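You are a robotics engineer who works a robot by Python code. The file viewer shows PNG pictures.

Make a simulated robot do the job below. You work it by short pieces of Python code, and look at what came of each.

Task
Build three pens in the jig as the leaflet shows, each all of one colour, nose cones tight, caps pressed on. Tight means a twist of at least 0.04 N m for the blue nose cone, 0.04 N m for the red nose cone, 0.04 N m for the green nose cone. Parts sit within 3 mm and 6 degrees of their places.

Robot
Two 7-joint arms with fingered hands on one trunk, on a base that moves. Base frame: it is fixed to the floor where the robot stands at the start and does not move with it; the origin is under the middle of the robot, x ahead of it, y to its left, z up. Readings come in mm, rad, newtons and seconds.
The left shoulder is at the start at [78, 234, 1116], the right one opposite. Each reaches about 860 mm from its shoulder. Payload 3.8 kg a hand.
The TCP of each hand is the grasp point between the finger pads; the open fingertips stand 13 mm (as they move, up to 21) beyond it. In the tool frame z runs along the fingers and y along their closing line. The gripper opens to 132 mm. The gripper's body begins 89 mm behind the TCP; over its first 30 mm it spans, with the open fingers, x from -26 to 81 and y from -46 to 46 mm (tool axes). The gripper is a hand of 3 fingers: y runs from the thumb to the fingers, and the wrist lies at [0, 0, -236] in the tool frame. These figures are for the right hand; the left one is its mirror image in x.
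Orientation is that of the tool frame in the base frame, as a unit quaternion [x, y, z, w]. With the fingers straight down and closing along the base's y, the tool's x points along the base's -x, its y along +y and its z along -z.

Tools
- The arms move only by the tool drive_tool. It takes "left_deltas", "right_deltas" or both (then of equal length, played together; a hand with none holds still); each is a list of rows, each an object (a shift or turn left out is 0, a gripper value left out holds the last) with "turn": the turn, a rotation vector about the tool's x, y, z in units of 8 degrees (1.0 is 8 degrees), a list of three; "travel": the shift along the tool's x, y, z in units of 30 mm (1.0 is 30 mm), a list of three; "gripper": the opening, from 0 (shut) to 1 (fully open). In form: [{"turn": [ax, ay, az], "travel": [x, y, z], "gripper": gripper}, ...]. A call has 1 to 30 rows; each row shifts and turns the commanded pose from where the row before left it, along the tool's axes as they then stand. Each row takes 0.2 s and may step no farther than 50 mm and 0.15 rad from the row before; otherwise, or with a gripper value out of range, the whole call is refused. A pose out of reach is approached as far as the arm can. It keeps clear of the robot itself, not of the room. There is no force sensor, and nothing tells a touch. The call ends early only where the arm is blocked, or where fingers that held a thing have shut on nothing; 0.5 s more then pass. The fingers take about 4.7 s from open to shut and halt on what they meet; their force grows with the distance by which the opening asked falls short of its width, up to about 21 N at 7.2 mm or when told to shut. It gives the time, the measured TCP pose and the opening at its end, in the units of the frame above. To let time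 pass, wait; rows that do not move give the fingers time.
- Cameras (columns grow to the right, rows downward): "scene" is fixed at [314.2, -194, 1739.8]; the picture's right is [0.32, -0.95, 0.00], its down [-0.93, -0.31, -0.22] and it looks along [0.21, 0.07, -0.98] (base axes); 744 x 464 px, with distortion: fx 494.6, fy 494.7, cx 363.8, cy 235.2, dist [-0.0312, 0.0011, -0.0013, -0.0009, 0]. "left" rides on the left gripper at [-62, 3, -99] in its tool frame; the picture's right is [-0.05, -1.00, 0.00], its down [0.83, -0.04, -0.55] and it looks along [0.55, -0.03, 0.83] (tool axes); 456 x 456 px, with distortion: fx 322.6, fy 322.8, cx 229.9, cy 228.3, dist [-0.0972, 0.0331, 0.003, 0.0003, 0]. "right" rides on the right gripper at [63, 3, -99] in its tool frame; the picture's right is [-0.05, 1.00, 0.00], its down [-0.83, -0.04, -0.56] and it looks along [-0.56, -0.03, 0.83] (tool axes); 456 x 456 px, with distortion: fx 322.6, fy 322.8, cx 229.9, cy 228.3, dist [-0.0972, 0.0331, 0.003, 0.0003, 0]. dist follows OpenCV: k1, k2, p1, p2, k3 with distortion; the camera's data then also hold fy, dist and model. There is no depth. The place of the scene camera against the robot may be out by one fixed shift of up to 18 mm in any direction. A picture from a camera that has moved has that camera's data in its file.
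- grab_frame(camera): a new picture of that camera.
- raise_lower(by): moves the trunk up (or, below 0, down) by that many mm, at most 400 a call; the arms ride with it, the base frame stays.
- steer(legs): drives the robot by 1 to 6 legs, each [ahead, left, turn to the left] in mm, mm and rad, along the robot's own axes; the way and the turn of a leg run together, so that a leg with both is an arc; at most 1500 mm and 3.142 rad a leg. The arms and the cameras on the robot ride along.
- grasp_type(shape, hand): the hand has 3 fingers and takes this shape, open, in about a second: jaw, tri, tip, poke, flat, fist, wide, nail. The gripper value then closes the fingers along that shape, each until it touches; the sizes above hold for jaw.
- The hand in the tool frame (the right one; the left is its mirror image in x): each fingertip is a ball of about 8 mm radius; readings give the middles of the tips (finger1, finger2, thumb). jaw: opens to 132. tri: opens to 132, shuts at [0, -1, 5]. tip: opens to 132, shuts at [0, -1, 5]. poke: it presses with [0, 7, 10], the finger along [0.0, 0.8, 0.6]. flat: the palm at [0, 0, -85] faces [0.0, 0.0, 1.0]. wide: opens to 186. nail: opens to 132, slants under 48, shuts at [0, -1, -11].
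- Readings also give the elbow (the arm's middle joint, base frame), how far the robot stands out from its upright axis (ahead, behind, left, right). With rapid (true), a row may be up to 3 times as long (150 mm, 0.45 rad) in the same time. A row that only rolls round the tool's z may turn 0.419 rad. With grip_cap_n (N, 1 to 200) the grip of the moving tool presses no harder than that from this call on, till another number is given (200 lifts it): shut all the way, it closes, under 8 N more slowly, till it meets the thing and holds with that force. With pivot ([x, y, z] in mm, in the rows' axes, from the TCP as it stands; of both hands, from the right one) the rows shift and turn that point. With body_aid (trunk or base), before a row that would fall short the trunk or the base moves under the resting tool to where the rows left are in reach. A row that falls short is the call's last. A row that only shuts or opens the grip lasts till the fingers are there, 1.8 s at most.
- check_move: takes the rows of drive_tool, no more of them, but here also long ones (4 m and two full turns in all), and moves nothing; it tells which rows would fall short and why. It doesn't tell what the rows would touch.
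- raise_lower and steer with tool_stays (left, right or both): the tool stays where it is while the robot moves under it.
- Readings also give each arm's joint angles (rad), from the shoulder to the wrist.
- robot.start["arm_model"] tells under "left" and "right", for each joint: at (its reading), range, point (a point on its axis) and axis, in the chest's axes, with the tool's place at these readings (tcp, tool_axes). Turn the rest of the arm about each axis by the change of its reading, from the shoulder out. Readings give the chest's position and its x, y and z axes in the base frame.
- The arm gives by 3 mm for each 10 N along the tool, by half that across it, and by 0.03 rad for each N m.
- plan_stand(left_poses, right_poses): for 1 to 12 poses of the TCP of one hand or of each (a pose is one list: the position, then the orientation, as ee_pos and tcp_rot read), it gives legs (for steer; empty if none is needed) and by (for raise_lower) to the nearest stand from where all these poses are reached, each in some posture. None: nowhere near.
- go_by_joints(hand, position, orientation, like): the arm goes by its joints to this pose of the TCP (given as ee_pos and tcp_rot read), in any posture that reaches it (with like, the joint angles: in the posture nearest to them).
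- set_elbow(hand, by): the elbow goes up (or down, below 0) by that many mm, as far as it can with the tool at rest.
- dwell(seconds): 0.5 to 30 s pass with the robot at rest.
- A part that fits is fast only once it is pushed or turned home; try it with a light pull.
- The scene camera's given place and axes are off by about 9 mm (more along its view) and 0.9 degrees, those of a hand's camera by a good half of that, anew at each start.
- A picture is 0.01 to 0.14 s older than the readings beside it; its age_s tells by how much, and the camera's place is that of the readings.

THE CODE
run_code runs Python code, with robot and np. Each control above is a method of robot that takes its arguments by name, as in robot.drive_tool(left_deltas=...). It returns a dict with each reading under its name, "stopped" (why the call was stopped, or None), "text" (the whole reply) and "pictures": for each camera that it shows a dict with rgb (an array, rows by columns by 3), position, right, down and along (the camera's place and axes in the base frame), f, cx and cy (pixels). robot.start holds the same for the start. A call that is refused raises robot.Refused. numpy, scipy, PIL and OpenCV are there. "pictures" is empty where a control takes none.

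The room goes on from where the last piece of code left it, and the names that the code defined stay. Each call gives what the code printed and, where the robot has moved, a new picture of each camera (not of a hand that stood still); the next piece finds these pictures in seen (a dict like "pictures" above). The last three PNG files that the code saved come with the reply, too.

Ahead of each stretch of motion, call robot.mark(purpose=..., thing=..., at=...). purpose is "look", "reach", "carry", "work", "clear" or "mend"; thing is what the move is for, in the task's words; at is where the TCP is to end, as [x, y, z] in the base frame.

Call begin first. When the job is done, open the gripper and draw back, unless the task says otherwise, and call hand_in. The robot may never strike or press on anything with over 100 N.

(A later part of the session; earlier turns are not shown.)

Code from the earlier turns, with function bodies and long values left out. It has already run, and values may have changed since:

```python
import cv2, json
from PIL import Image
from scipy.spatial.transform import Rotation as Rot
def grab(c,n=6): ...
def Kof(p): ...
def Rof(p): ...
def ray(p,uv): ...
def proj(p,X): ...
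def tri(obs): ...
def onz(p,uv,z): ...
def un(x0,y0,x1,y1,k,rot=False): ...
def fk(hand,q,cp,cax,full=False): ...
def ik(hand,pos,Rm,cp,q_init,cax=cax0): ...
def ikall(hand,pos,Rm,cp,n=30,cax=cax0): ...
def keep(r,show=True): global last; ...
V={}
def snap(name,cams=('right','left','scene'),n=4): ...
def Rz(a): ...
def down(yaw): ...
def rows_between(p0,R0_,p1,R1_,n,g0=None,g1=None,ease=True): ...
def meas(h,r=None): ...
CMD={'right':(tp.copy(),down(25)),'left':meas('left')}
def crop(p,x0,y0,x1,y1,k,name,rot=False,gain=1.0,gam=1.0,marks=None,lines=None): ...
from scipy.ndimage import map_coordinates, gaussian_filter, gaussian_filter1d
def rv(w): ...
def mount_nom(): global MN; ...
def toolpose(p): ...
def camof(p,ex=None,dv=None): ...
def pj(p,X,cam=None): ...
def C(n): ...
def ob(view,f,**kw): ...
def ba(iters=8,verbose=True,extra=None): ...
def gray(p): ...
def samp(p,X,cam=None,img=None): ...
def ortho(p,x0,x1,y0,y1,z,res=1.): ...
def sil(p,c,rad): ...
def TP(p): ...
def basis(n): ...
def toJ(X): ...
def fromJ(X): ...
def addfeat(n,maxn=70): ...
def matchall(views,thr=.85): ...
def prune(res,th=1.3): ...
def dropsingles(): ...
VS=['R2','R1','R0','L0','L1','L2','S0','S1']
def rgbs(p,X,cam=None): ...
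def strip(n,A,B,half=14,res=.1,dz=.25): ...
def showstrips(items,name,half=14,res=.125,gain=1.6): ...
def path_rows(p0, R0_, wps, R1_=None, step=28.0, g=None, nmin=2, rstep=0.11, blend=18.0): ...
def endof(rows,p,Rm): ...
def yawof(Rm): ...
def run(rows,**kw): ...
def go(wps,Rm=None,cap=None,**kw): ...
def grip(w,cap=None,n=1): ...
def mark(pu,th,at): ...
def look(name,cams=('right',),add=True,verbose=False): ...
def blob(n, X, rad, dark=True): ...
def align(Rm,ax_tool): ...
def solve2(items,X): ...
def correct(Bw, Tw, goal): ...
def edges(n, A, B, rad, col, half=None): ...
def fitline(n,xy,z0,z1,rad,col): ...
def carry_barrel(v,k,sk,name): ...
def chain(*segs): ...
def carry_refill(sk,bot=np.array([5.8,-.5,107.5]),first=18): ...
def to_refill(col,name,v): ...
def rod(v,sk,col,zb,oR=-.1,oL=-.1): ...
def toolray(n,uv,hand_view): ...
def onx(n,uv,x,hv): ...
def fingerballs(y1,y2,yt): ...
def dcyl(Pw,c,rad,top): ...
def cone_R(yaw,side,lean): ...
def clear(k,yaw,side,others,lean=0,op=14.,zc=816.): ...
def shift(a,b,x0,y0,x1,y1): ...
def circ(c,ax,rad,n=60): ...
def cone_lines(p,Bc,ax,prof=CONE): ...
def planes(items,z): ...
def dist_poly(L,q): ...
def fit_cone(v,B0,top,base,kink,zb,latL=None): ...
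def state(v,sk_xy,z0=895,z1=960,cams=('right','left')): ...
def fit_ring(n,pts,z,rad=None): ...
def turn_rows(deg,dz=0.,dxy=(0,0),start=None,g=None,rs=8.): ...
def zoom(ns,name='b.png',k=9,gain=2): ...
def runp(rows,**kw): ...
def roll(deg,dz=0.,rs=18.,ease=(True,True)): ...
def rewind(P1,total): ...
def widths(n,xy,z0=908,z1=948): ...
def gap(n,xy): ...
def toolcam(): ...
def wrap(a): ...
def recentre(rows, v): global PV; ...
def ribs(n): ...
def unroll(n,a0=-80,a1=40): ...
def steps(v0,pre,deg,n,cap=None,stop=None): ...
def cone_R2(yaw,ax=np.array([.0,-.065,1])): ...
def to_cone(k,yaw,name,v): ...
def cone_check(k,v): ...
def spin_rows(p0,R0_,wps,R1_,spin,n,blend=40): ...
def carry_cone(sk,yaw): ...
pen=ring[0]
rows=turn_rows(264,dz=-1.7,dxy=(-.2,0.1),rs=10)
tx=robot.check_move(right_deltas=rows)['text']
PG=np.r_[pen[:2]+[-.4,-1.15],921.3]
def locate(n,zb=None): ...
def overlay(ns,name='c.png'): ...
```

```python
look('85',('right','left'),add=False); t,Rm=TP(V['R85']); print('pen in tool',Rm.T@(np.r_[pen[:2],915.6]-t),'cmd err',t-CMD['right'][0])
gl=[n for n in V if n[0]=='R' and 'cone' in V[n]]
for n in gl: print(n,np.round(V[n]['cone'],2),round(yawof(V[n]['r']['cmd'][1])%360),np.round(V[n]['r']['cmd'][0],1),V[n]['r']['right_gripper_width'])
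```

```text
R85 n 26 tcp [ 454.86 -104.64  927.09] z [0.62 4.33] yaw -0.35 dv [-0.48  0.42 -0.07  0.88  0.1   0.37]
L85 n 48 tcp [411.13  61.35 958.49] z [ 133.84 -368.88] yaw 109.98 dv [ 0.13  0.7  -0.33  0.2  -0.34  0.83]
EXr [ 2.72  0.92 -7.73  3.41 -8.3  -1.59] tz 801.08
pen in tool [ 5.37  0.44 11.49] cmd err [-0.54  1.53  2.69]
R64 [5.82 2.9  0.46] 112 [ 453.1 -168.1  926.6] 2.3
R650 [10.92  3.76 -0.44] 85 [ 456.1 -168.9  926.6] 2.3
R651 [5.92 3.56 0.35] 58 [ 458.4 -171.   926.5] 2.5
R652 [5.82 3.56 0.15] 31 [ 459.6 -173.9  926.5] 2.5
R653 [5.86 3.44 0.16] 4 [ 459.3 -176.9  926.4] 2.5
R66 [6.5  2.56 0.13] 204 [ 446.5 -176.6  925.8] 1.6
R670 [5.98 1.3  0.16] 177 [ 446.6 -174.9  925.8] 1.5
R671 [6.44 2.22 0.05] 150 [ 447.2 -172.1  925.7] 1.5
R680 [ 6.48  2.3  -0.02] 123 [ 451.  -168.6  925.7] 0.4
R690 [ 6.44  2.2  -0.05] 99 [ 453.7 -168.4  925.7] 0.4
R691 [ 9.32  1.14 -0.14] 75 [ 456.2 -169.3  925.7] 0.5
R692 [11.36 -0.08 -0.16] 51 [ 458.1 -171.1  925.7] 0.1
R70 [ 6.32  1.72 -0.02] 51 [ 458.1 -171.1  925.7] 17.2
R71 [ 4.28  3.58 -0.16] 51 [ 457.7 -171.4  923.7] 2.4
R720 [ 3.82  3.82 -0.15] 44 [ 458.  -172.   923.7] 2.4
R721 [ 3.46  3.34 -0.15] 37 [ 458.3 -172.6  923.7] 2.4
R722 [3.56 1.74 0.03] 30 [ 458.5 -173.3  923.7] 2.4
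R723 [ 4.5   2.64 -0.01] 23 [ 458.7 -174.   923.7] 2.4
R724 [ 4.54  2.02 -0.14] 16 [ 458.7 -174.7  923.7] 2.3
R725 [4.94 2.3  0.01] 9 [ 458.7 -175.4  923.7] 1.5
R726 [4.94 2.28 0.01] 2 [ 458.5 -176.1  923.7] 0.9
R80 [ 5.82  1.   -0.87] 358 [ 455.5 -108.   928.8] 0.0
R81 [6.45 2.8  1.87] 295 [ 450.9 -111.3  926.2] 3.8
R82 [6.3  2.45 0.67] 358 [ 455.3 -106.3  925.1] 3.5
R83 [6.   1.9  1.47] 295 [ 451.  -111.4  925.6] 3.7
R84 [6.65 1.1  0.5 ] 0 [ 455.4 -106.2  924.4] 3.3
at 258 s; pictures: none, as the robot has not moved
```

```python
grip(16); PV=np.array([5.6,1.2,4.3]); PG=np.r_[pen[:2]+[-.2,-1.25],919.2]
rewind(PG,322); grip(0,cap=12,n=3); snap('86',('right',),8)
runp(roll(215,dz=-.9,rs=11),rapid=True); snap('87',('right',),8); zoom(['R86','R87'])
_loc=locate
def locate(n,zb=None): return _loc(n,zb or ZBF)
ZBF=10.4
for n in['R86','R87']: ribs(n)
overlay(['R86','R87'])
```

```text
t 259.1 stop None cmd [ 455.41 -106.17  924.4 ] err [0.19 1.37 2.7 ] rot [ 4.    0.   -4.78] w 15.1 q [2.023, 1.424, -1.445, 2.251, -1.349, 1.426, 2.829]
  tips [[12.7, 15.9, 6.6], [-11.7, 14.9, 4.9], [-0.5, -17.2, 3.9]]
t 264.3 stop None piv [ 449.3  -105.37  919.2 ] yaw 322.0 err [0.52 0.36 2.4 ] rot [0.   0.   0.61] w 15.2 q [1.794, 1.408, -1.176, 2.258, -1.388, 1.541, -2.777]
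t 265.9 stop None cmd [ 452.98 -109.76  923.5 ] err [0.32 0.36 2.5 ] rot [ 3.78 -1.3  -5.72] w 1.2 q [1.794, 1.408, -1.176, 2.258, -1.388, 1.541, -2.773]
  tips [[12.4, 10.9, 5.9], [-12.0, 1.2, 2.5], [-0.4, -9.5, 2.8]]
t 270.5 stop None piv [ 449.3  -105.37  918.3 ] yaw 107.0 err [-0.81  1.97  4.8 ] rot [-2.03  3.99 -6.49] w 0.2 q [1.957, 1.401, -1.365, 2.271, -1.363, 1.463, 1.007]
  R86 xy 4.8 2.7 amp 2.6 phase -153 gap 0.61
  R87 xy 4.9 2.1 amp 1.0 phase -107 gap 0.11
at 271 s; pictures: scene, right, b.png, c.png
```

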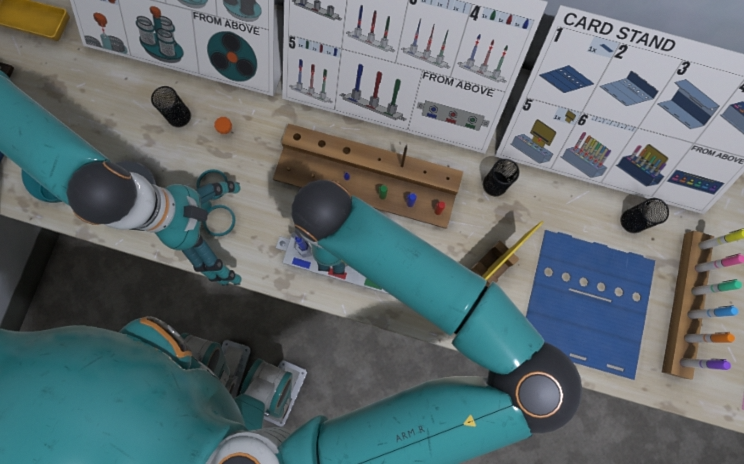

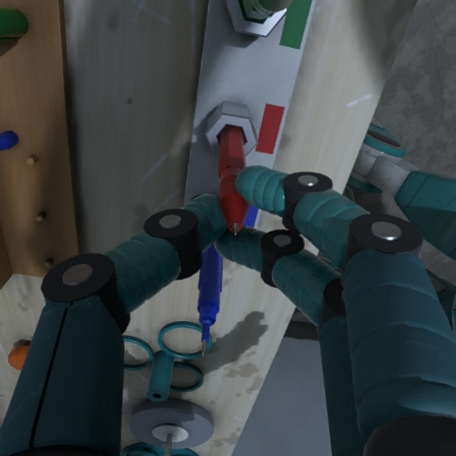

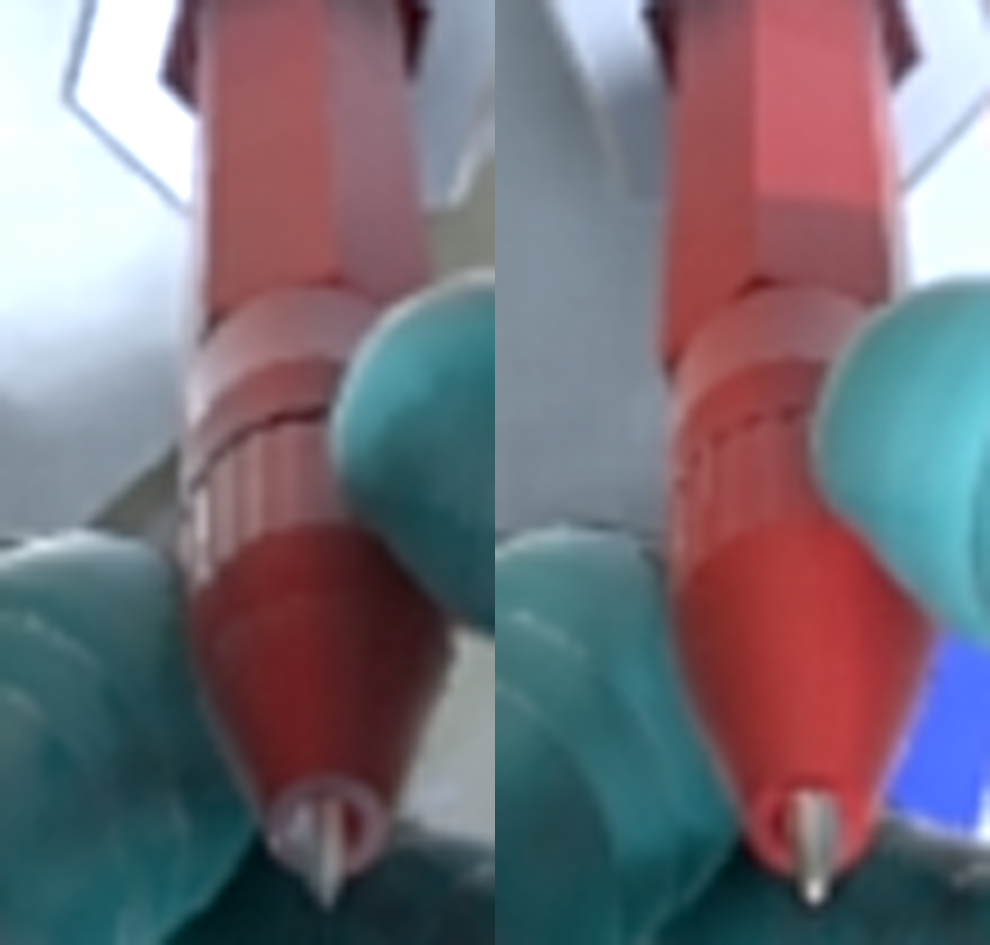

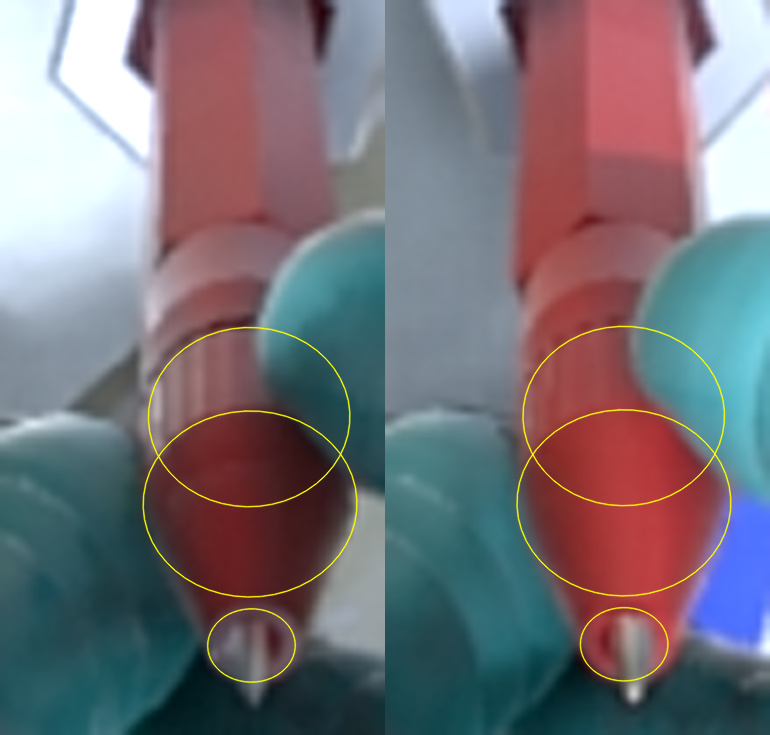

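```python
PV=np.array([5.3,1.5,4.3])
ns,ds=steps('87','88',27,3,cap=21,stop=4)
zoom(ns,k=7)
```

```text
R87 xy 4.9 2.1 amp 1.0 phase -107 gap 0.11
t 271.8 stop None piv [ 448.93 -105.17  918.3 ] yaw 80.0 err [0.08 1.31 3.  ] rot [-2.82  0.25  2.42] w 0.3 q [1.957, 1.401, -1.367, 2.265, -1.367, 1.461, 1.464]
  R880 xy 4.9 2.6 amp 1.2 phase -96 gap -0.00
   slip deg 0.5 [[12.2, 9.0, 6.4], [-11.8, -2.0, 1.3], [-0.4, -8.2, 3.4]]
t 273.2 stop None piv [ 448.93 -105.17  918.3 ] yaw 53.0 err [-1.21  2.04  5.4 ] rot [-2.68  0.9  -1.19] w 0.2 q [1.991, 1.407, -1.41, 2.257, -1.36, 1.443, 1.923]
  R881 xy 5.2 2.6 amp 2.0 phase 18 gap -0.02
   slip deg 5.8 [[12.2, 9.0, 6.4], [-11.8, -2.0, 1.3], [0.5, -7.3, 4.4]]
at 273 s; pictures: scene, right, b.png
```

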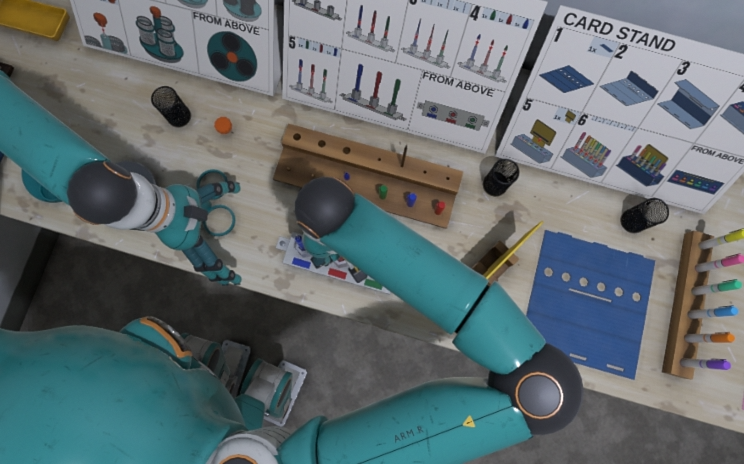

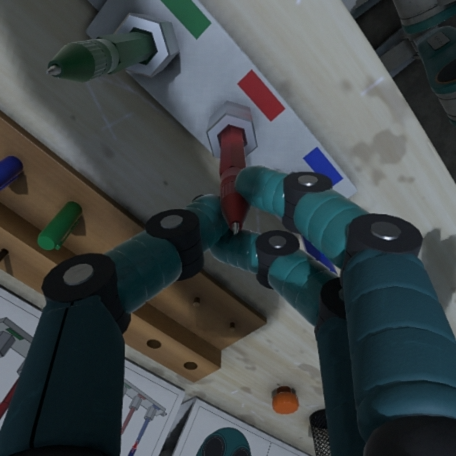

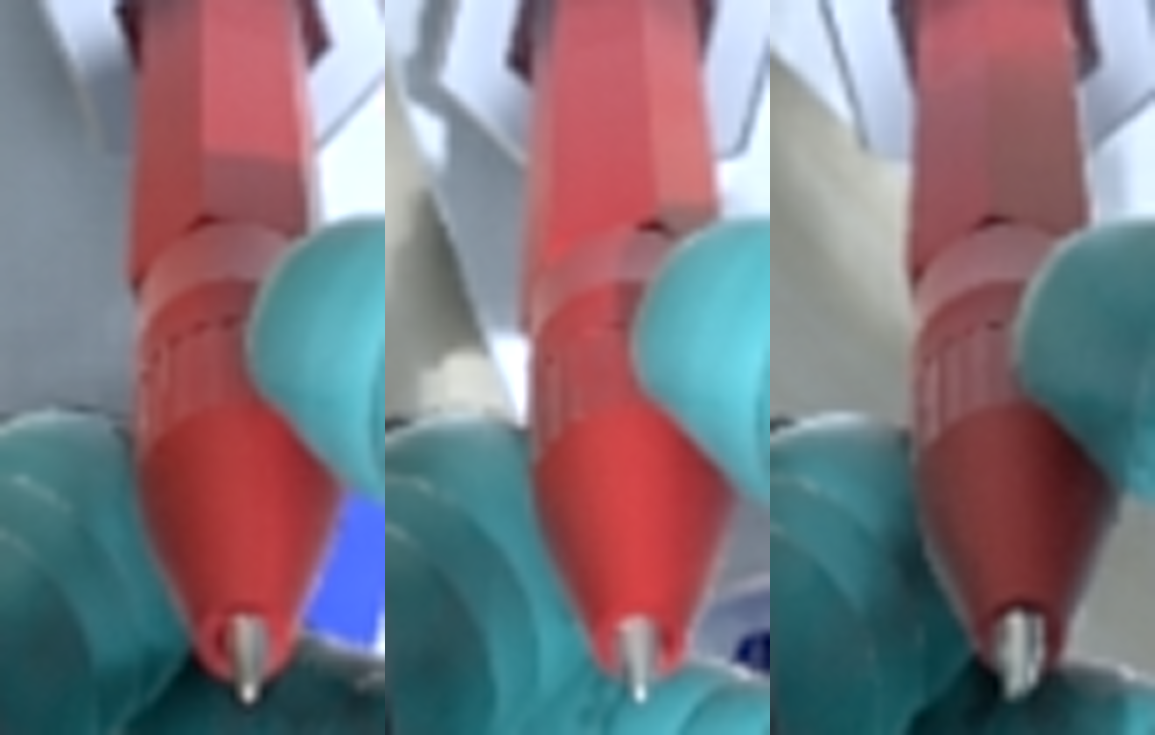

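```python
ns,ds=steps('881','89',7,4,stop=15)
zoom(ns,k=6)
```

```text
R881 xy 5.2 2.6 amp 2.0 phase 18 gap -0.02
t 273.9 stop None piv [ 448.93 -105.17  918.3 ] yaw 46.0 err [-1.19  0.6   4.6 ] rot [-0.78  1.84 -2.51] w 0.2 q [1.991, 1.407, -1.41, 2.255, -1.358, 1.443, 2.04]
  R890 xy 5.4 2.6 amp 1.9 phase 80 gap -0.02
   slip deg 3.1 [[12.2, 9.0, 6.4], [-11.8, -2.0, 1.3], [0.5, -7.3, 4.4]]
t 274.4 stop None piv [ 448.93 -105.17  918.3 ] yaw 39.0 err [-1.09  0.7   4.6 ] rot [-0.67  1.88 -0.66] w 0.2 q [1.991, 1.408, -1.412, 2.251, -1.356, 1.443, 2.161]
  R891 xy 5.3 2.2 amp 0.9 phase 84 gap -0.01
   slip deg 0.2 [[12.2, 9.0, 6.4], [-11.8, -2.0, 1.3], [0.5, -7.3, 4.4]]
t 274.9 stop None piv [ 448.93 -105.17  918.3 ] yaw 32.0 err [-0.02  1.53  3.5 ] rot [-1.1   3.85 -1.86] w 0.2 q [1.991, 1.41, -1.414, 2.25, -1.356, 1.443, 2.281]
  R892 xy 5.3 2.1 amp 0.8 phase 102 gap 0.07
   slip deg 0.9 [[12.2, 9.0, 6.4], [-11.8, -2.0, 1.3], [0.5, -7.3, 4.4]]
t 275.5 stop None piv [ 448.93 -105.17  918.3 ] yaw 25.0 err [-0.37  1.69  4.2 ] rot [1.95 0.43 2.39] w 0.2 q [1.991, 1.417, -1.414, 2.255, -1.358, 1.44, 2.396]
  R893 xy 3.8 3.1 amp 0.9 phase -108 gap -0.15
   slip deg 7.4 [[12.2, 9.0, 6.4], [-11.8, -2.0, 1.3], [0.5, -7.3, 4.4]]
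at 275 s; pictures: scene, right, b.png
```

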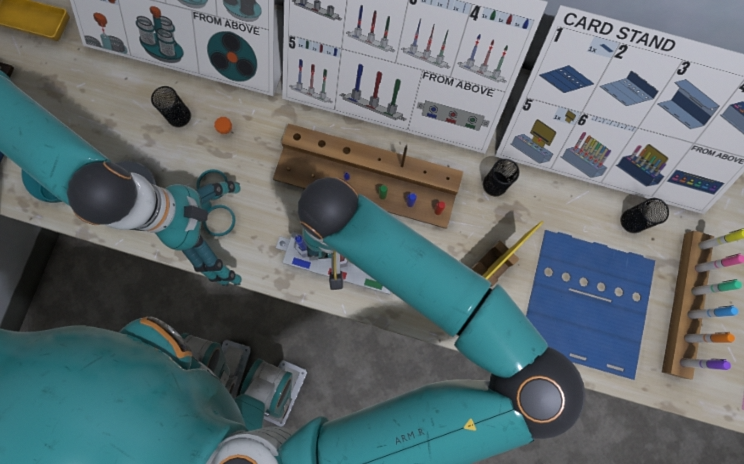

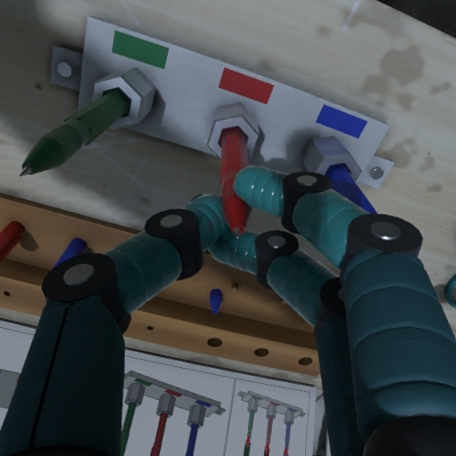

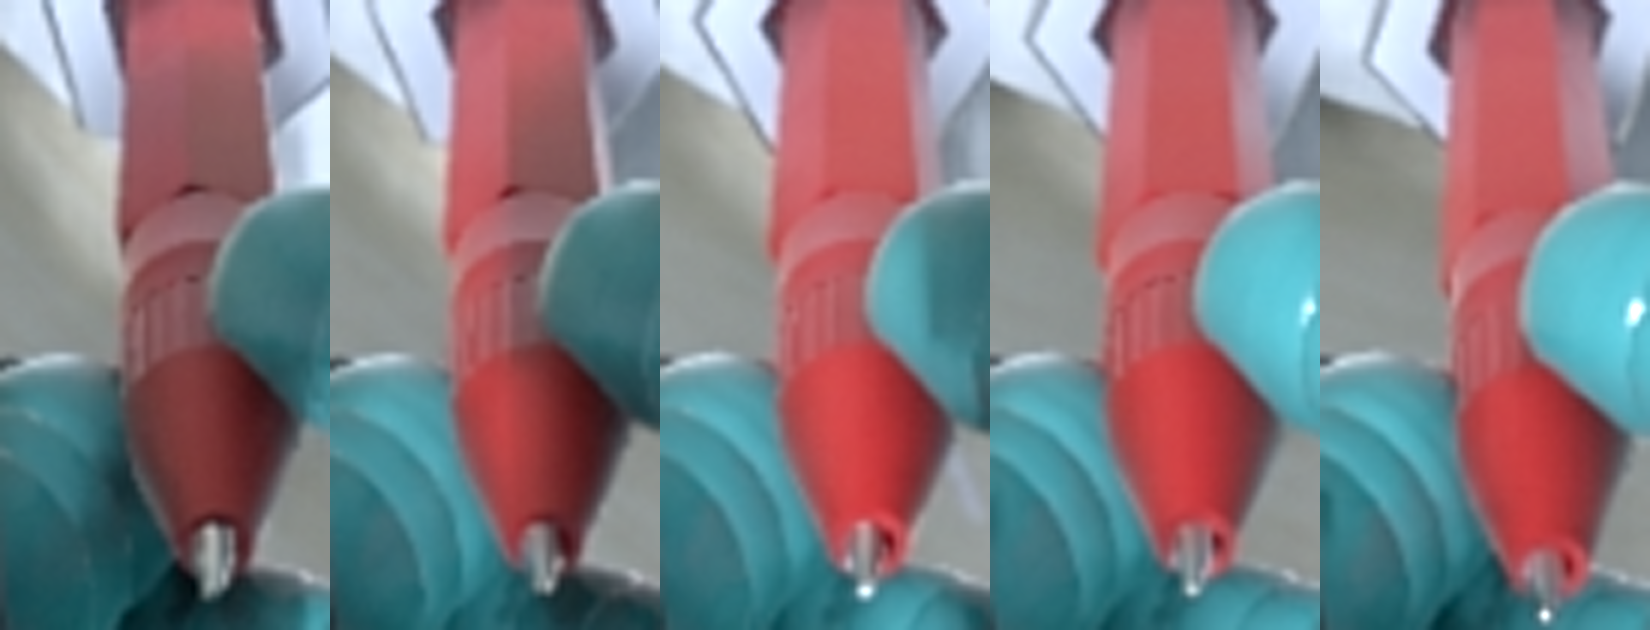

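```python
ns,ds=steps('893','90',8,3)
zoom(ns,k=7)
```

```text
R893 xy 3.8 3.1 amp 0.9 phase -108 gap -0.15
t 276.2 stop None piv [ 448.93 -105.17  918.3 ] yaw 17.0 err [-1.24 -0.25  5.2 ] rot [-0.59  3.96  1.58] w 0.2 q [1.993, 1.419, -1.414, 2.253, -1.354, 1.443, 2.534]
  R900 xy 2.1 4.1 amp 0.7 phase 127 gap -0.22
   slip deg 11.8 [[11.6, 7.9, 4.0], [-11.8, -2.0, 1.3], [-0.2, -7.8, 3.0]]
at 276 s; pictures: scene, right, b.png
```

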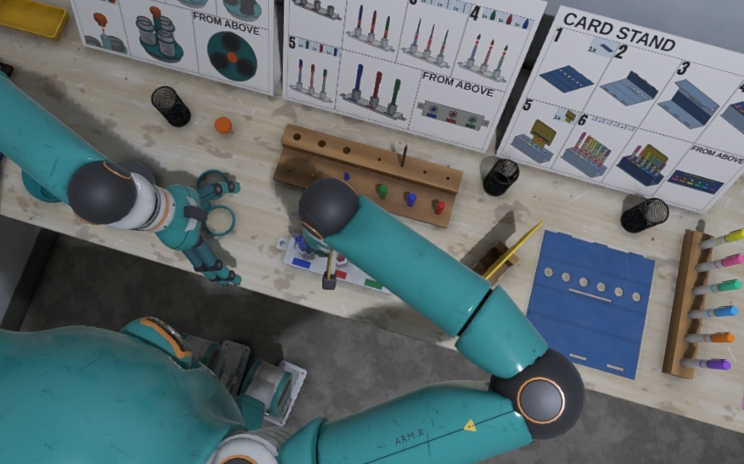

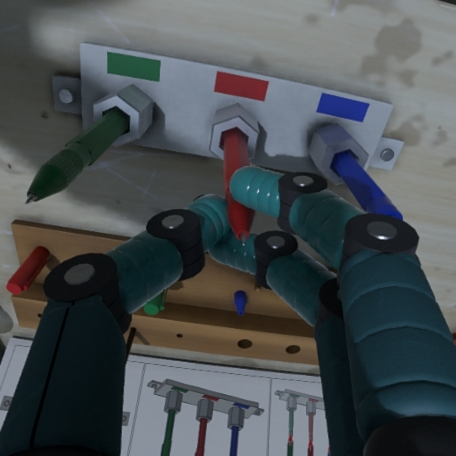

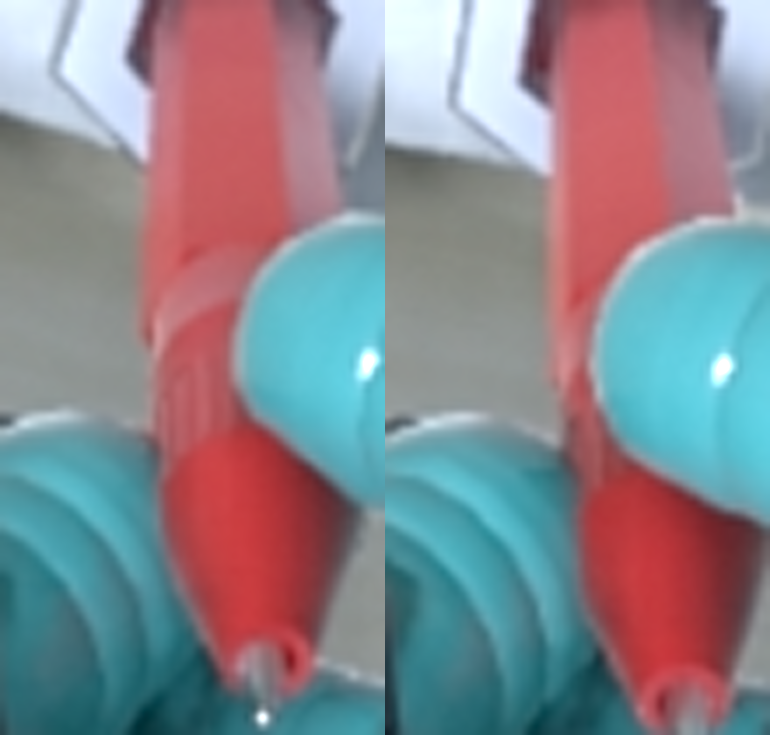

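```python
PV=np.array([1.8,4.0,4.3]); c,Rc=CMD['right']; d=Rc.T@(np.r_[pen[:2]+[.1,-1.2],0]-(c+Rc@PV)*[1,1,0])
rows=[{'travel':[float(d[0]/60),float(d[1]/60),-.5/30],'turn':[0,0,4/8]} for i in range(2)]
print(d)
runp(rows); snap('91',('right',),8); ribs('R91'); print(last['right_fingertips'])
runp([{'turn':[0,0,5.5/8]}]*2); snap('92',('right',),8); ribs('R92'); print(last['right_fingertips'])
Image.fromarray(np.hstack([crop(V[n],205,140,265,255,8,None,gain=2,gam=.8) for n in ['R900','R91','R92']])).save('b.png')
```

```text
[ 2.9  -2.84  0.  ]
t 277.1 stop None piv [ 449.48 -105.25  919.3 ] yaw 9.0 err [ 1.61 -0.18  3.1 ] rot [-1.99 -0.16 -1.71] w 0.2 q [2.021, 1.435, -1.45, 2.26, -1.353, 1.428, 2.667]
  R91 xy 5.7 4.6 amp 0.0 phase -42 gap -0.12
[[11.8, -4.1, 0.2], [-11.3, -2.6, 1.4], [-0.3, -4.1, 1.5]]
t 277.9 stop None piv [ 449.48 -105.25  919.3 ] yaw 358.0 err [0.96 0.01 4.1 ] rot [ 0.    0.   -3.87] w 0.2 q [2.021, 1.438, -1.45, 2.264, -1.351, 1.428, 2.861]
  R92 xy 5.6 4.2 amp 0.1 phase 99 gap 0.08
[[12.6, -5.1, 0.2], [-11.3, -2.6, 1.4], [-0.2, -3.9, 2.9]]
at 278 s; pictures: scene, right, b.png
```

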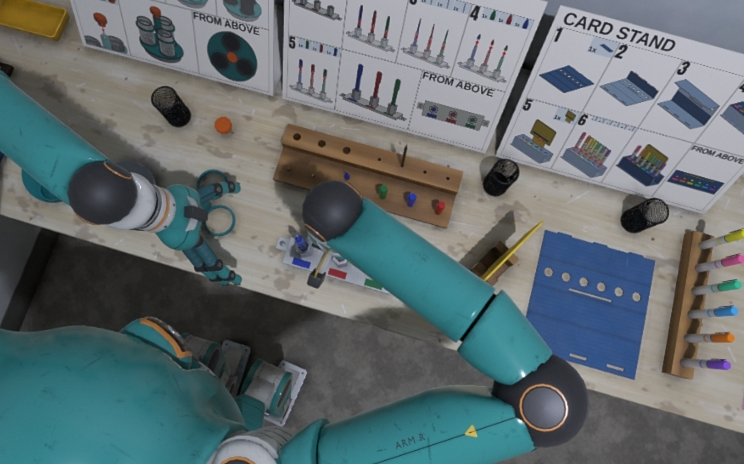

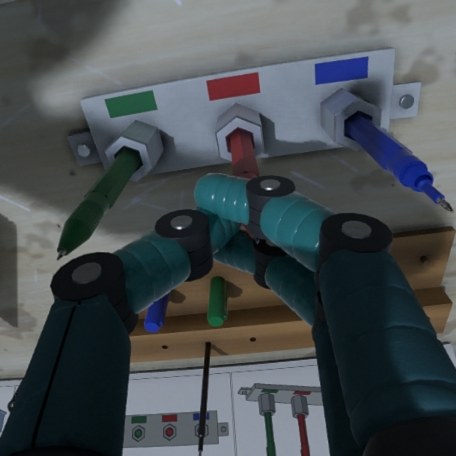

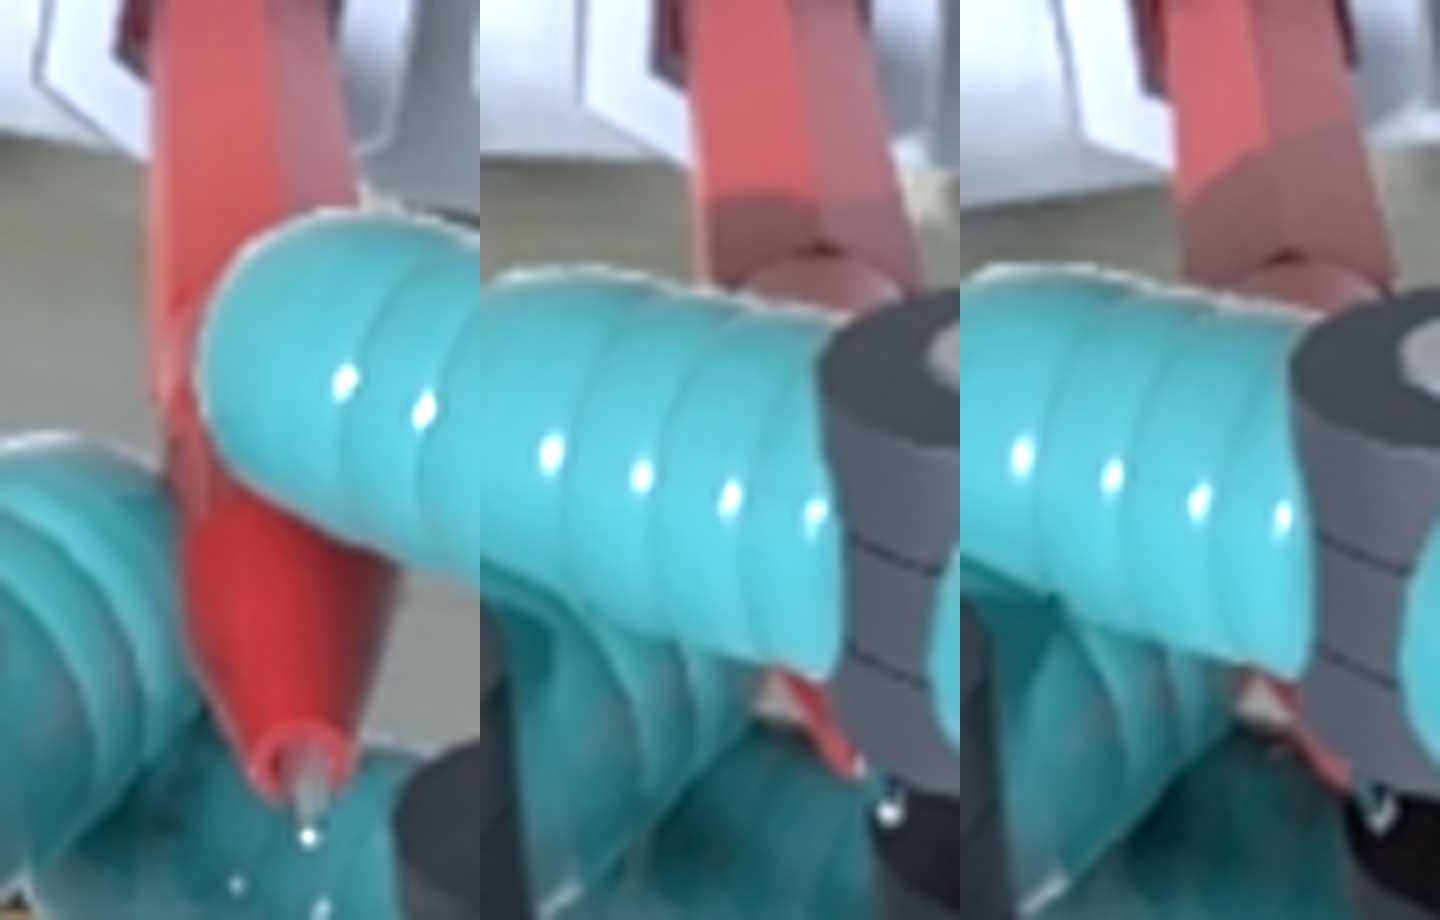

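```python
def fitviews(new):
    mount_nom()
    for v in new:
        if v not in VS: VS.append(v)
    matchall(VS); dropsingles(); res=ba(4,False); prune(res); dropsingles(); res=ba(4,False)
    for v in new:
        t,Rm=TP(V[v]); c,Rc=V[v]['r']['cmd']
        print(v,'n',len(res[v][0]) if v in res else 0,'err',t-c,'rot',1e3*Rot.from_matrix(Rm@Rc.T).as_rotvec(),'pen in tool',Rm.T@(np.r_[pen[:2],914.8]-t),'cone',np.round(V[v].get('cone',0),2))
import time; t0=time.time()
fitviews(['R86','R87','R880','R881','R890','R891','R892','R893','R900','R91','R92']); print(time.time()-t0)
```

```text
R86 n 15 err [-0.68  1.07  3.  ] rot [ 3.2  -0.93 -4.32] pen in tool [ 5.02  1.83 11.71] cone [4.85 2.7  0.61]
R87 n 15 err [-0.4   1.47  4.2 ] rot [-2.67  3.11 -5.97] pen in tool [ 5.97  0.62 12.01] cone [4.95 2.1  0.11]
R880 n 24 err [-0.24  1.25  3.48] rot [-2.11 -0.66  1.28] pen in tool [ 5.33  0.68 11.28] cone [ 4.95  2.65 -0.  ]
R881 n 33 err [-0.18  1.51  4.4 ] rot [-2.44  0.73 -0.22] pen in tool [ 5.18  0.63 12.21] cone [ 5.2   2.6  -0.02]
R890 n 31 err [-0.26  1.4   4.16] rot [-1.06  1.77 -0.01] pen in tool [ 4.95  0.65 11.97] cone [ 5.4   2.6  -0.02]
R891 n 29 err [-0.17  1.39  4.26] rot [-0.63  2.74 -0.17] pen in tool [ 4.91  0.75 12.07] cone [ 5.3   2.2  -0.01]
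R892 n 33 err [0.08 1.41 4.08] rot [-0.43  3.54 -1.8 ] pen in tool [ 5.04  0.9  11.9 ] cone [5.35 2.1  0.07]
R893 n 34 err [-0.57  0.86  4.09] rot [ 0.95 -0.53  1.53] pen in tool [ 4.19  1.19 11.89] cone [ 3.8   3.15 -0.15]
R900 n 35 err [-1.07  0.17  4.78] rot [0.02 3.66 0.71] pen in tool [ 3.43  1.85 12.59] cone [ 2.1   4.15 -0.22]
R91 n 29 err [ 1.18 -0.02  3.55] rot [-1.35 -1.21 -4.28] pen in tool [ 2.8   5.33 12.34] cone [ 5.75  4.6  -0.12]
R92 n 25 err [ 0.7  -0.51  4.24] rot [-0.26  0.39 -4.96] pen in tool [ 2.56  5.61 13.04] cone [5.65 4.2  0.08]
2.925995111465454
at 278 s; pictures: none, as the robot has not moved
```

```python
grip(17,n=2)
PV=np.array([6.1,1.2,4.3]); PG=np.r_[pen[:2]+[.15,-1.4],918.6]
p,Rm=CMD['right']; runp(path_rows(p+Rm@PV,Rm,[PG],down(60),rstep=.2),rapid=True)
look('93',('right',),add=False); t,Rm=TP(V['R93']); e=Rm.T@(np.r_[pen[:2],914.8]-t); print(e,t-CMD['right'][0]); ZBF=e[2]; ph=ribs('R93'); print('world',(-ph/20-yawof(Rm))%18)
overlay(['R93']); zoom(['R93','R70'])
```

```text
t 279.4 stop None cmd [ 451.14 -109.31  923.6 ] err [0.66 1.31 4.9 ] rot [ 4.   -0.07 -3.87] w 17.0 q [2.021, 1.436, -1.449, 2.264, -1.347, 1.424, 2.861]
  tips [[12.2, 19.8, 5.6], [-12.8, 17.5, 5.6], [-0.3, -17.9, 4.6]]
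t 281.0 stop None piv [ 449.65 -105.52  918.6 ] yaw 60.0 err [-0.64  0.54  4.7 ] rot [4.46 0.27 4.49] w 16.0 q [1.963, 1.403, -1.374, 2.253, -1.361, 1.457, 1.799]
R93 n 31 tcp [453.55 -99.61 927.79] z [-0.59  2.67] yaw 60.01 dv [ 0.77 -0.02 -0.1  -0.16 -0.62 -3.26]
EXr [ 2.74  0.87 -7.45  3.45 -8.35 -1.4 ] tz 800.82
[ 5.96  1.23 12.98] [-0.19  1.23  4.89]
  R93 xy 6.2 1.6 amp 1.6 phase -144 gap 0.02
world 1.1981786956606513
at 281 s; pictures: scene, right, c.png, b.png
```

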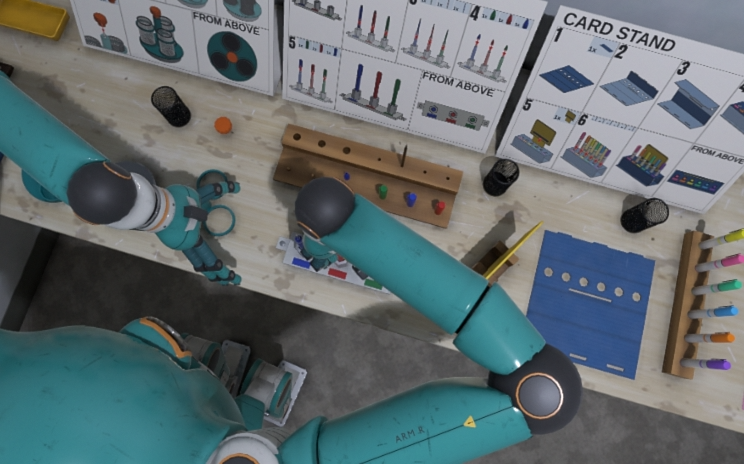

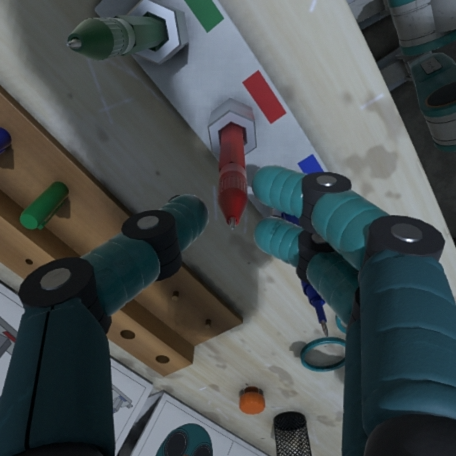

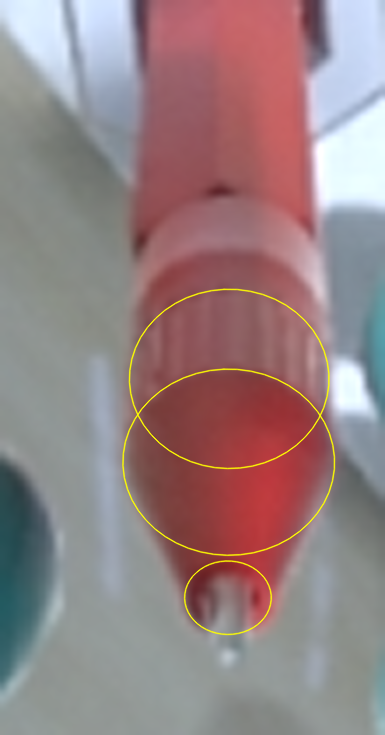

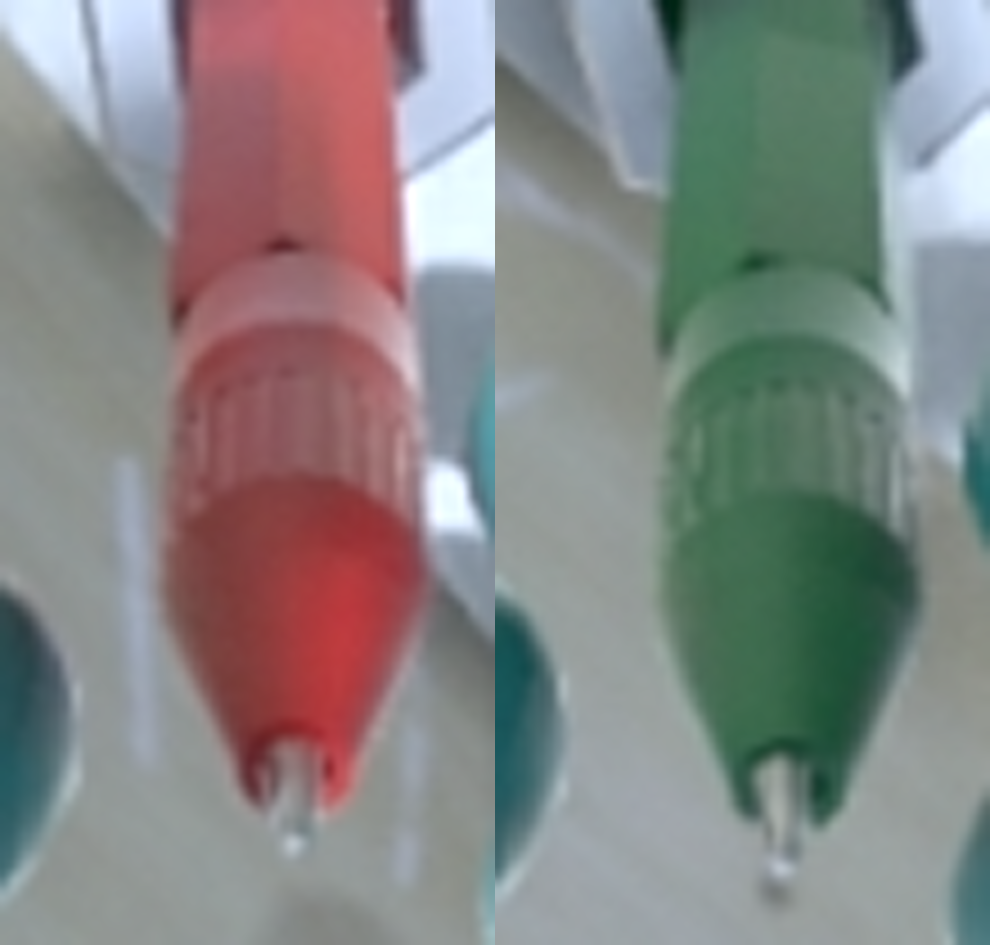

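```python
runp([{'travel':[.2/30,0,2.2/30]}]); grip(0,cap=21,n=3); ZBF=10.9; PV=np.array([6.0,1.6,4.3])
snap('94',('right',),8)
ns,ds=steps('94','95',7,3)
for n in ns: print(n,'world',round((-ribs(n)/20-yawof(V[n]['r']['cmd'][1]))%18,1))
zoom(ns,k=7)
```

```text
t 281.6 stop None piv [ 449.55 -105.7   916.4 ] yaw 60.0 err [0.16 2.31 3.8 ] rot [4.46 0.27 0.03] w 16.0 q [1.958, 1.401, -1.375, 2.255, -1.367, 1.452, 1.803]
t 283.1 stop None cmd [ 453.64 -101.01  920.7 ] err [0.56 2.11 3.4 ] rot [ 2.46  3.73 -2.71] w 1.8 q [1.957, 1.401, -1.377, 2.253, -1.367, 1.452, 1.805]
  tips [[11.6, 10.5, 5.4], [-12.5, -1.4, 1.9], [0.0, -8.0, 3.7]]
  R94 xy 5.6 2.7 amp 2.2 phase 126 gap -0.02
t 283.7 stop None piv [ 449.26 -105.41  916.4 ] yaw 53.0 err [0.15 1.08 3.4 ] rot [ 1.79  0.89 -2.2 ] w 1.8 q [1.969, 1.401, -1.4, 2.25, -1.367, 1.442, 1.918]
  R950 xy 5.5 2.4 amp 2.0 phase -161 gap -0.04
   slip deg 3.6 [[11.6, 10.5, 5.4], [-12.5, -1.4, 1.9], [0.0, -7.4, 2.2]]
t 284.3 stop None piv [ 449.26 -105.41  916.4 ] yaw 46.0 err [-0.18  1.5   4.8 ] rot [ 2.34 -5.52 -3.57] w 1.4 q [1.97, 1.407, -1.398, 2.257, -1.372, 1.44, 2.049]
  R951 xy 5.5 3.0 amp 1.6 phase -69 gap -0.04
   slip deg 4.6 [[11.6, 10.5, 5.4], [-12.5, -1.4, 1.9], [0.0, -7.4, 2.2]]
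t 284.8 stop None piv [ 449.26 -105.41  916.4 ] yaw 39.0 err [0.37 0.98 3.9 ] rot [ 1.33 -3.77  0.12] w 1.4 q [1.97, 1.408, -1.398, 2.253, -1.37, 1.442, 2.161]
  R952 xy 5.3 2.4 amp 1.3 phase -136 gap -0.04
   slip deg -3.4 [[11.6, 10.5, 5.4], [-12.5, -1.4, 1.9], [0.0, -7.4, 2.2]]
  R94 xy 5.6 2.7 amp 2.2 phase 126 gap -0.02
R94 world 5.7
  R950 xy 5.5 2.4 amp 2.0 phase -161 gap -0.04
R950 world 9.1
  R951 xy 5.5 3.0 amp 1.6 phase -69 gap -0.04
R951 world 11.5
  R952 xy 5.3 2.4 amp 1.3 phase -136 gap -0.04
R952 world 3.8
at 285 s; pictures: scene, right, b.png
```

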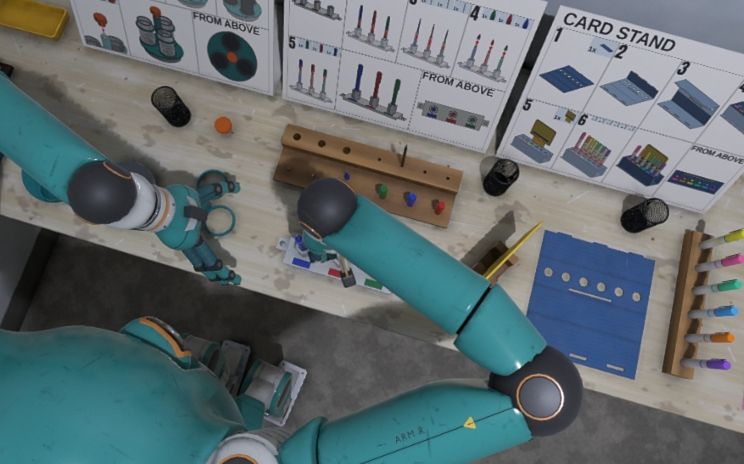

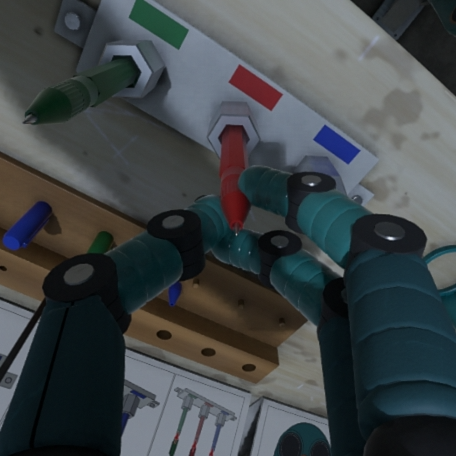

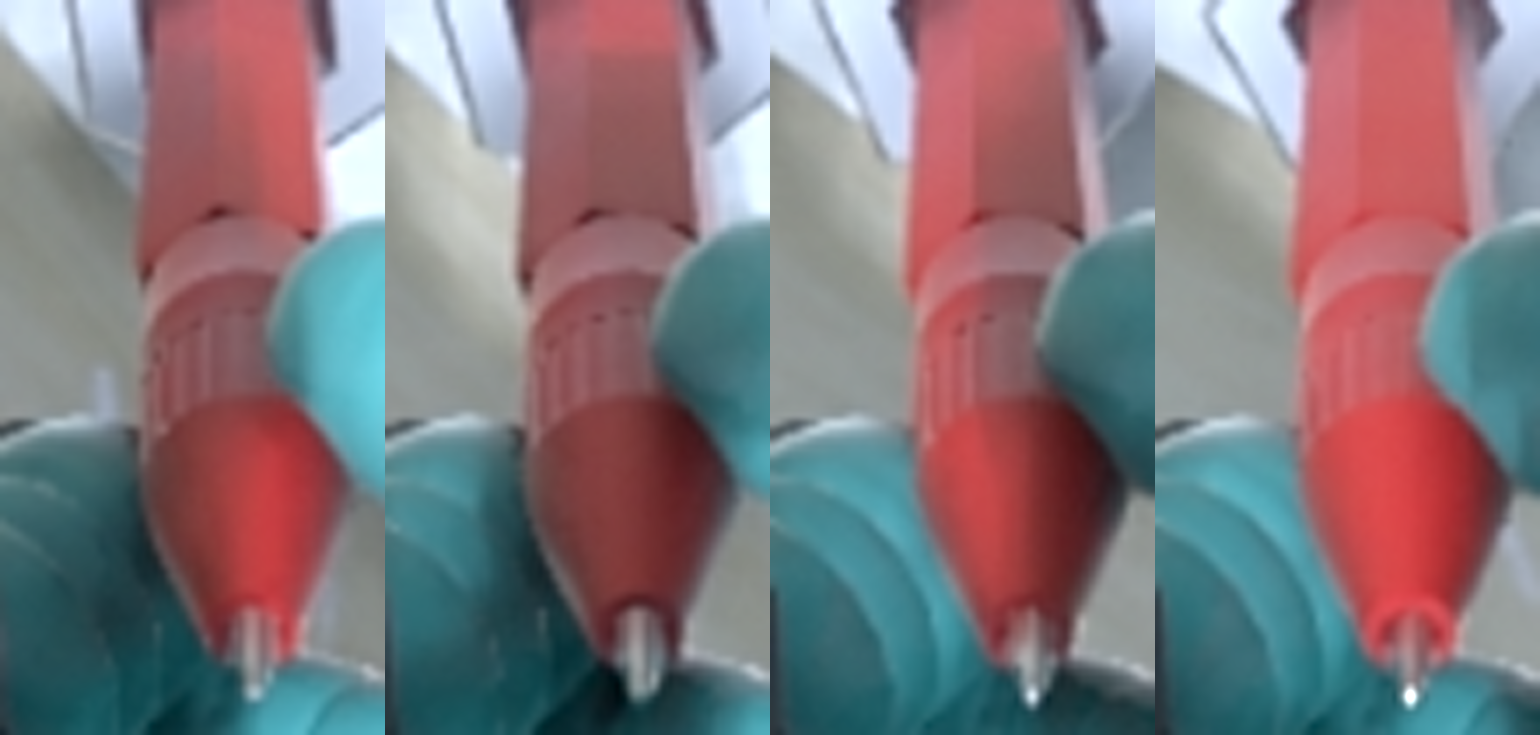

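```python
def unr(n,zb):
    x,y,S=_loc(n,zb); th=np.radians(np.arange(-80,40,.2)); hs=np.arange(-3,11,.1)
    im=S(x,y,hs[:,None],5.8,th[None,:],o=3); im=im/gaussian_filter(im,(25,45)); im=np.clip(128+(im-1)*700,0,255).astype(np.uint8); im=cv2.cvtColor(im,cv2.COLOR_GRAY2RGB)
    for a in range(-72,40,18): cv2.line(im,((a+80)*5,0),((a+80)*5,10),(255,255,0),1)
    cv2.putText(im,'%s %d x%.1f y%.1f'%(n,yawof(V[n]['r']['cmd'][1])%360+.5,x,y),(400,130),0,.5,(255,255,0),1); return im
A=np.vstack([unr(n,10.5) for n in['R71','R720','R721','R722','R723','R724','R725','R726']])
B=np.vstack([unr(n,z) for n,z in[('R881',12),('R890',12),('R891',12),('R892',12),('R94',10.9),('R950',10.9),('R951',10.9),('R952',10.9)]])
Image.fromarray(np.hstack([A,B])).save('a.png')
```

```text
at 285 s; pictures: a.png
```

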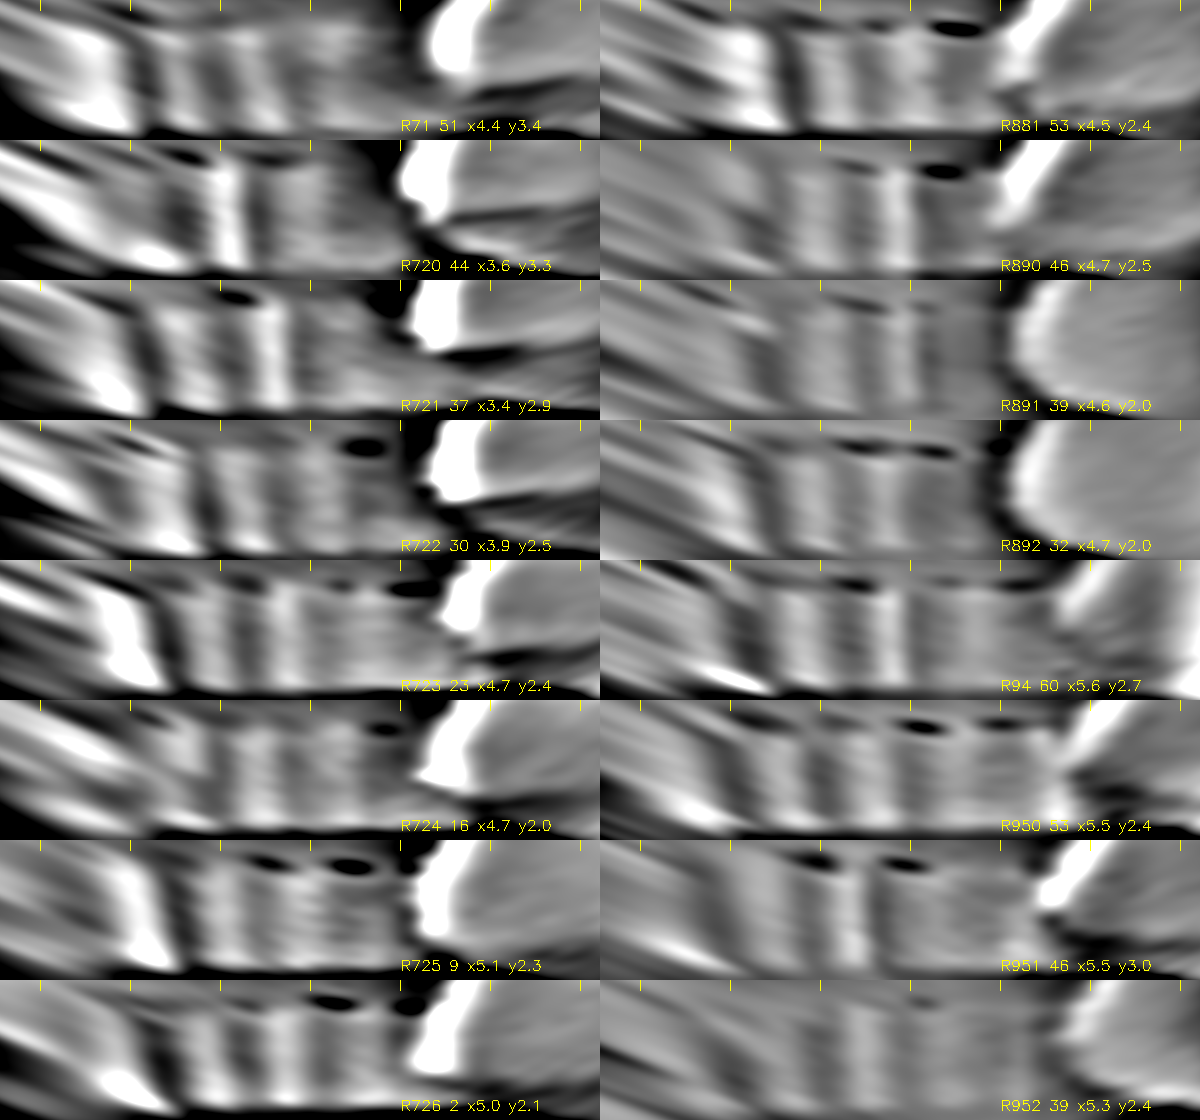

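```python
def steps(v0,pre,deg,n,cap=None,lim=.9):
    ph=ribs('R'+v0); ns=['R'+v0]
    for i in range(n):
        rows=[{'turn':[0,0,deg/8]}] if deg<=9 else roll(deg,rs=8)
        runp(rows,**({'grip_cap_n':cap} if cap else {})); v=pre+str(i); snap(v,('right',),8)
        p2=ribs('R'+v); ns.append('R'+v)
        if abs(V['R'+v]['cone'][0]-V[ns[0]]['cone'][0])>lim: break
    Image.fromarray(np.vstack([unr(n,ZBF) for n in ns])).save('a.png'); zoom(ns,k=6)
    return ns
ns=steps('952','96',9,4)
```

```text
R952 xy 5.3 2.4 amp 1.3 phase -136 gap -0.04
t 285.4 stop None piv [ 449.26 -105.41  916.4 ] yaw 30.0 err [0.45 1.49 3.7 ] rot [ 2.45 -1.41  0.31] w 1.4 q [1.97, 1.408, -1.4, 2.25, -1.368, 1.442, 2.313]
  R960 xy 5.2 1.9 amp 1.4 phase 11 gap -0.01
t 286.1 stop None piv [ 449.26 -105.41  916.4 ] yaw 21.0 err [0.67 1.85 4.3 ] rot [ 1.97  0.36 -0.37] w 1.4 q [2.014, 1.415, -1.447, 2.248, -1.356, 1.424, 2.463]
  R961 xy 5.9 1.8 amp 1.5 phase 151 gap -0.00
t 286.7 stop None piv [ 449.26 -105.41  916.4 ] yaw 12.0 err [1.54 3.53 5.  ] rot [ 0.84 -7.95 -1.15] w 0.8 q [2.016, 1.415, -1.447, 2.253, -1.363, 1.422, 2.628]
  R962 xy 9.7 -1.5 amp 2.0 phase 171 gap -0.11
at 287 s; pictures: scene, right, a.png, b.png
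```

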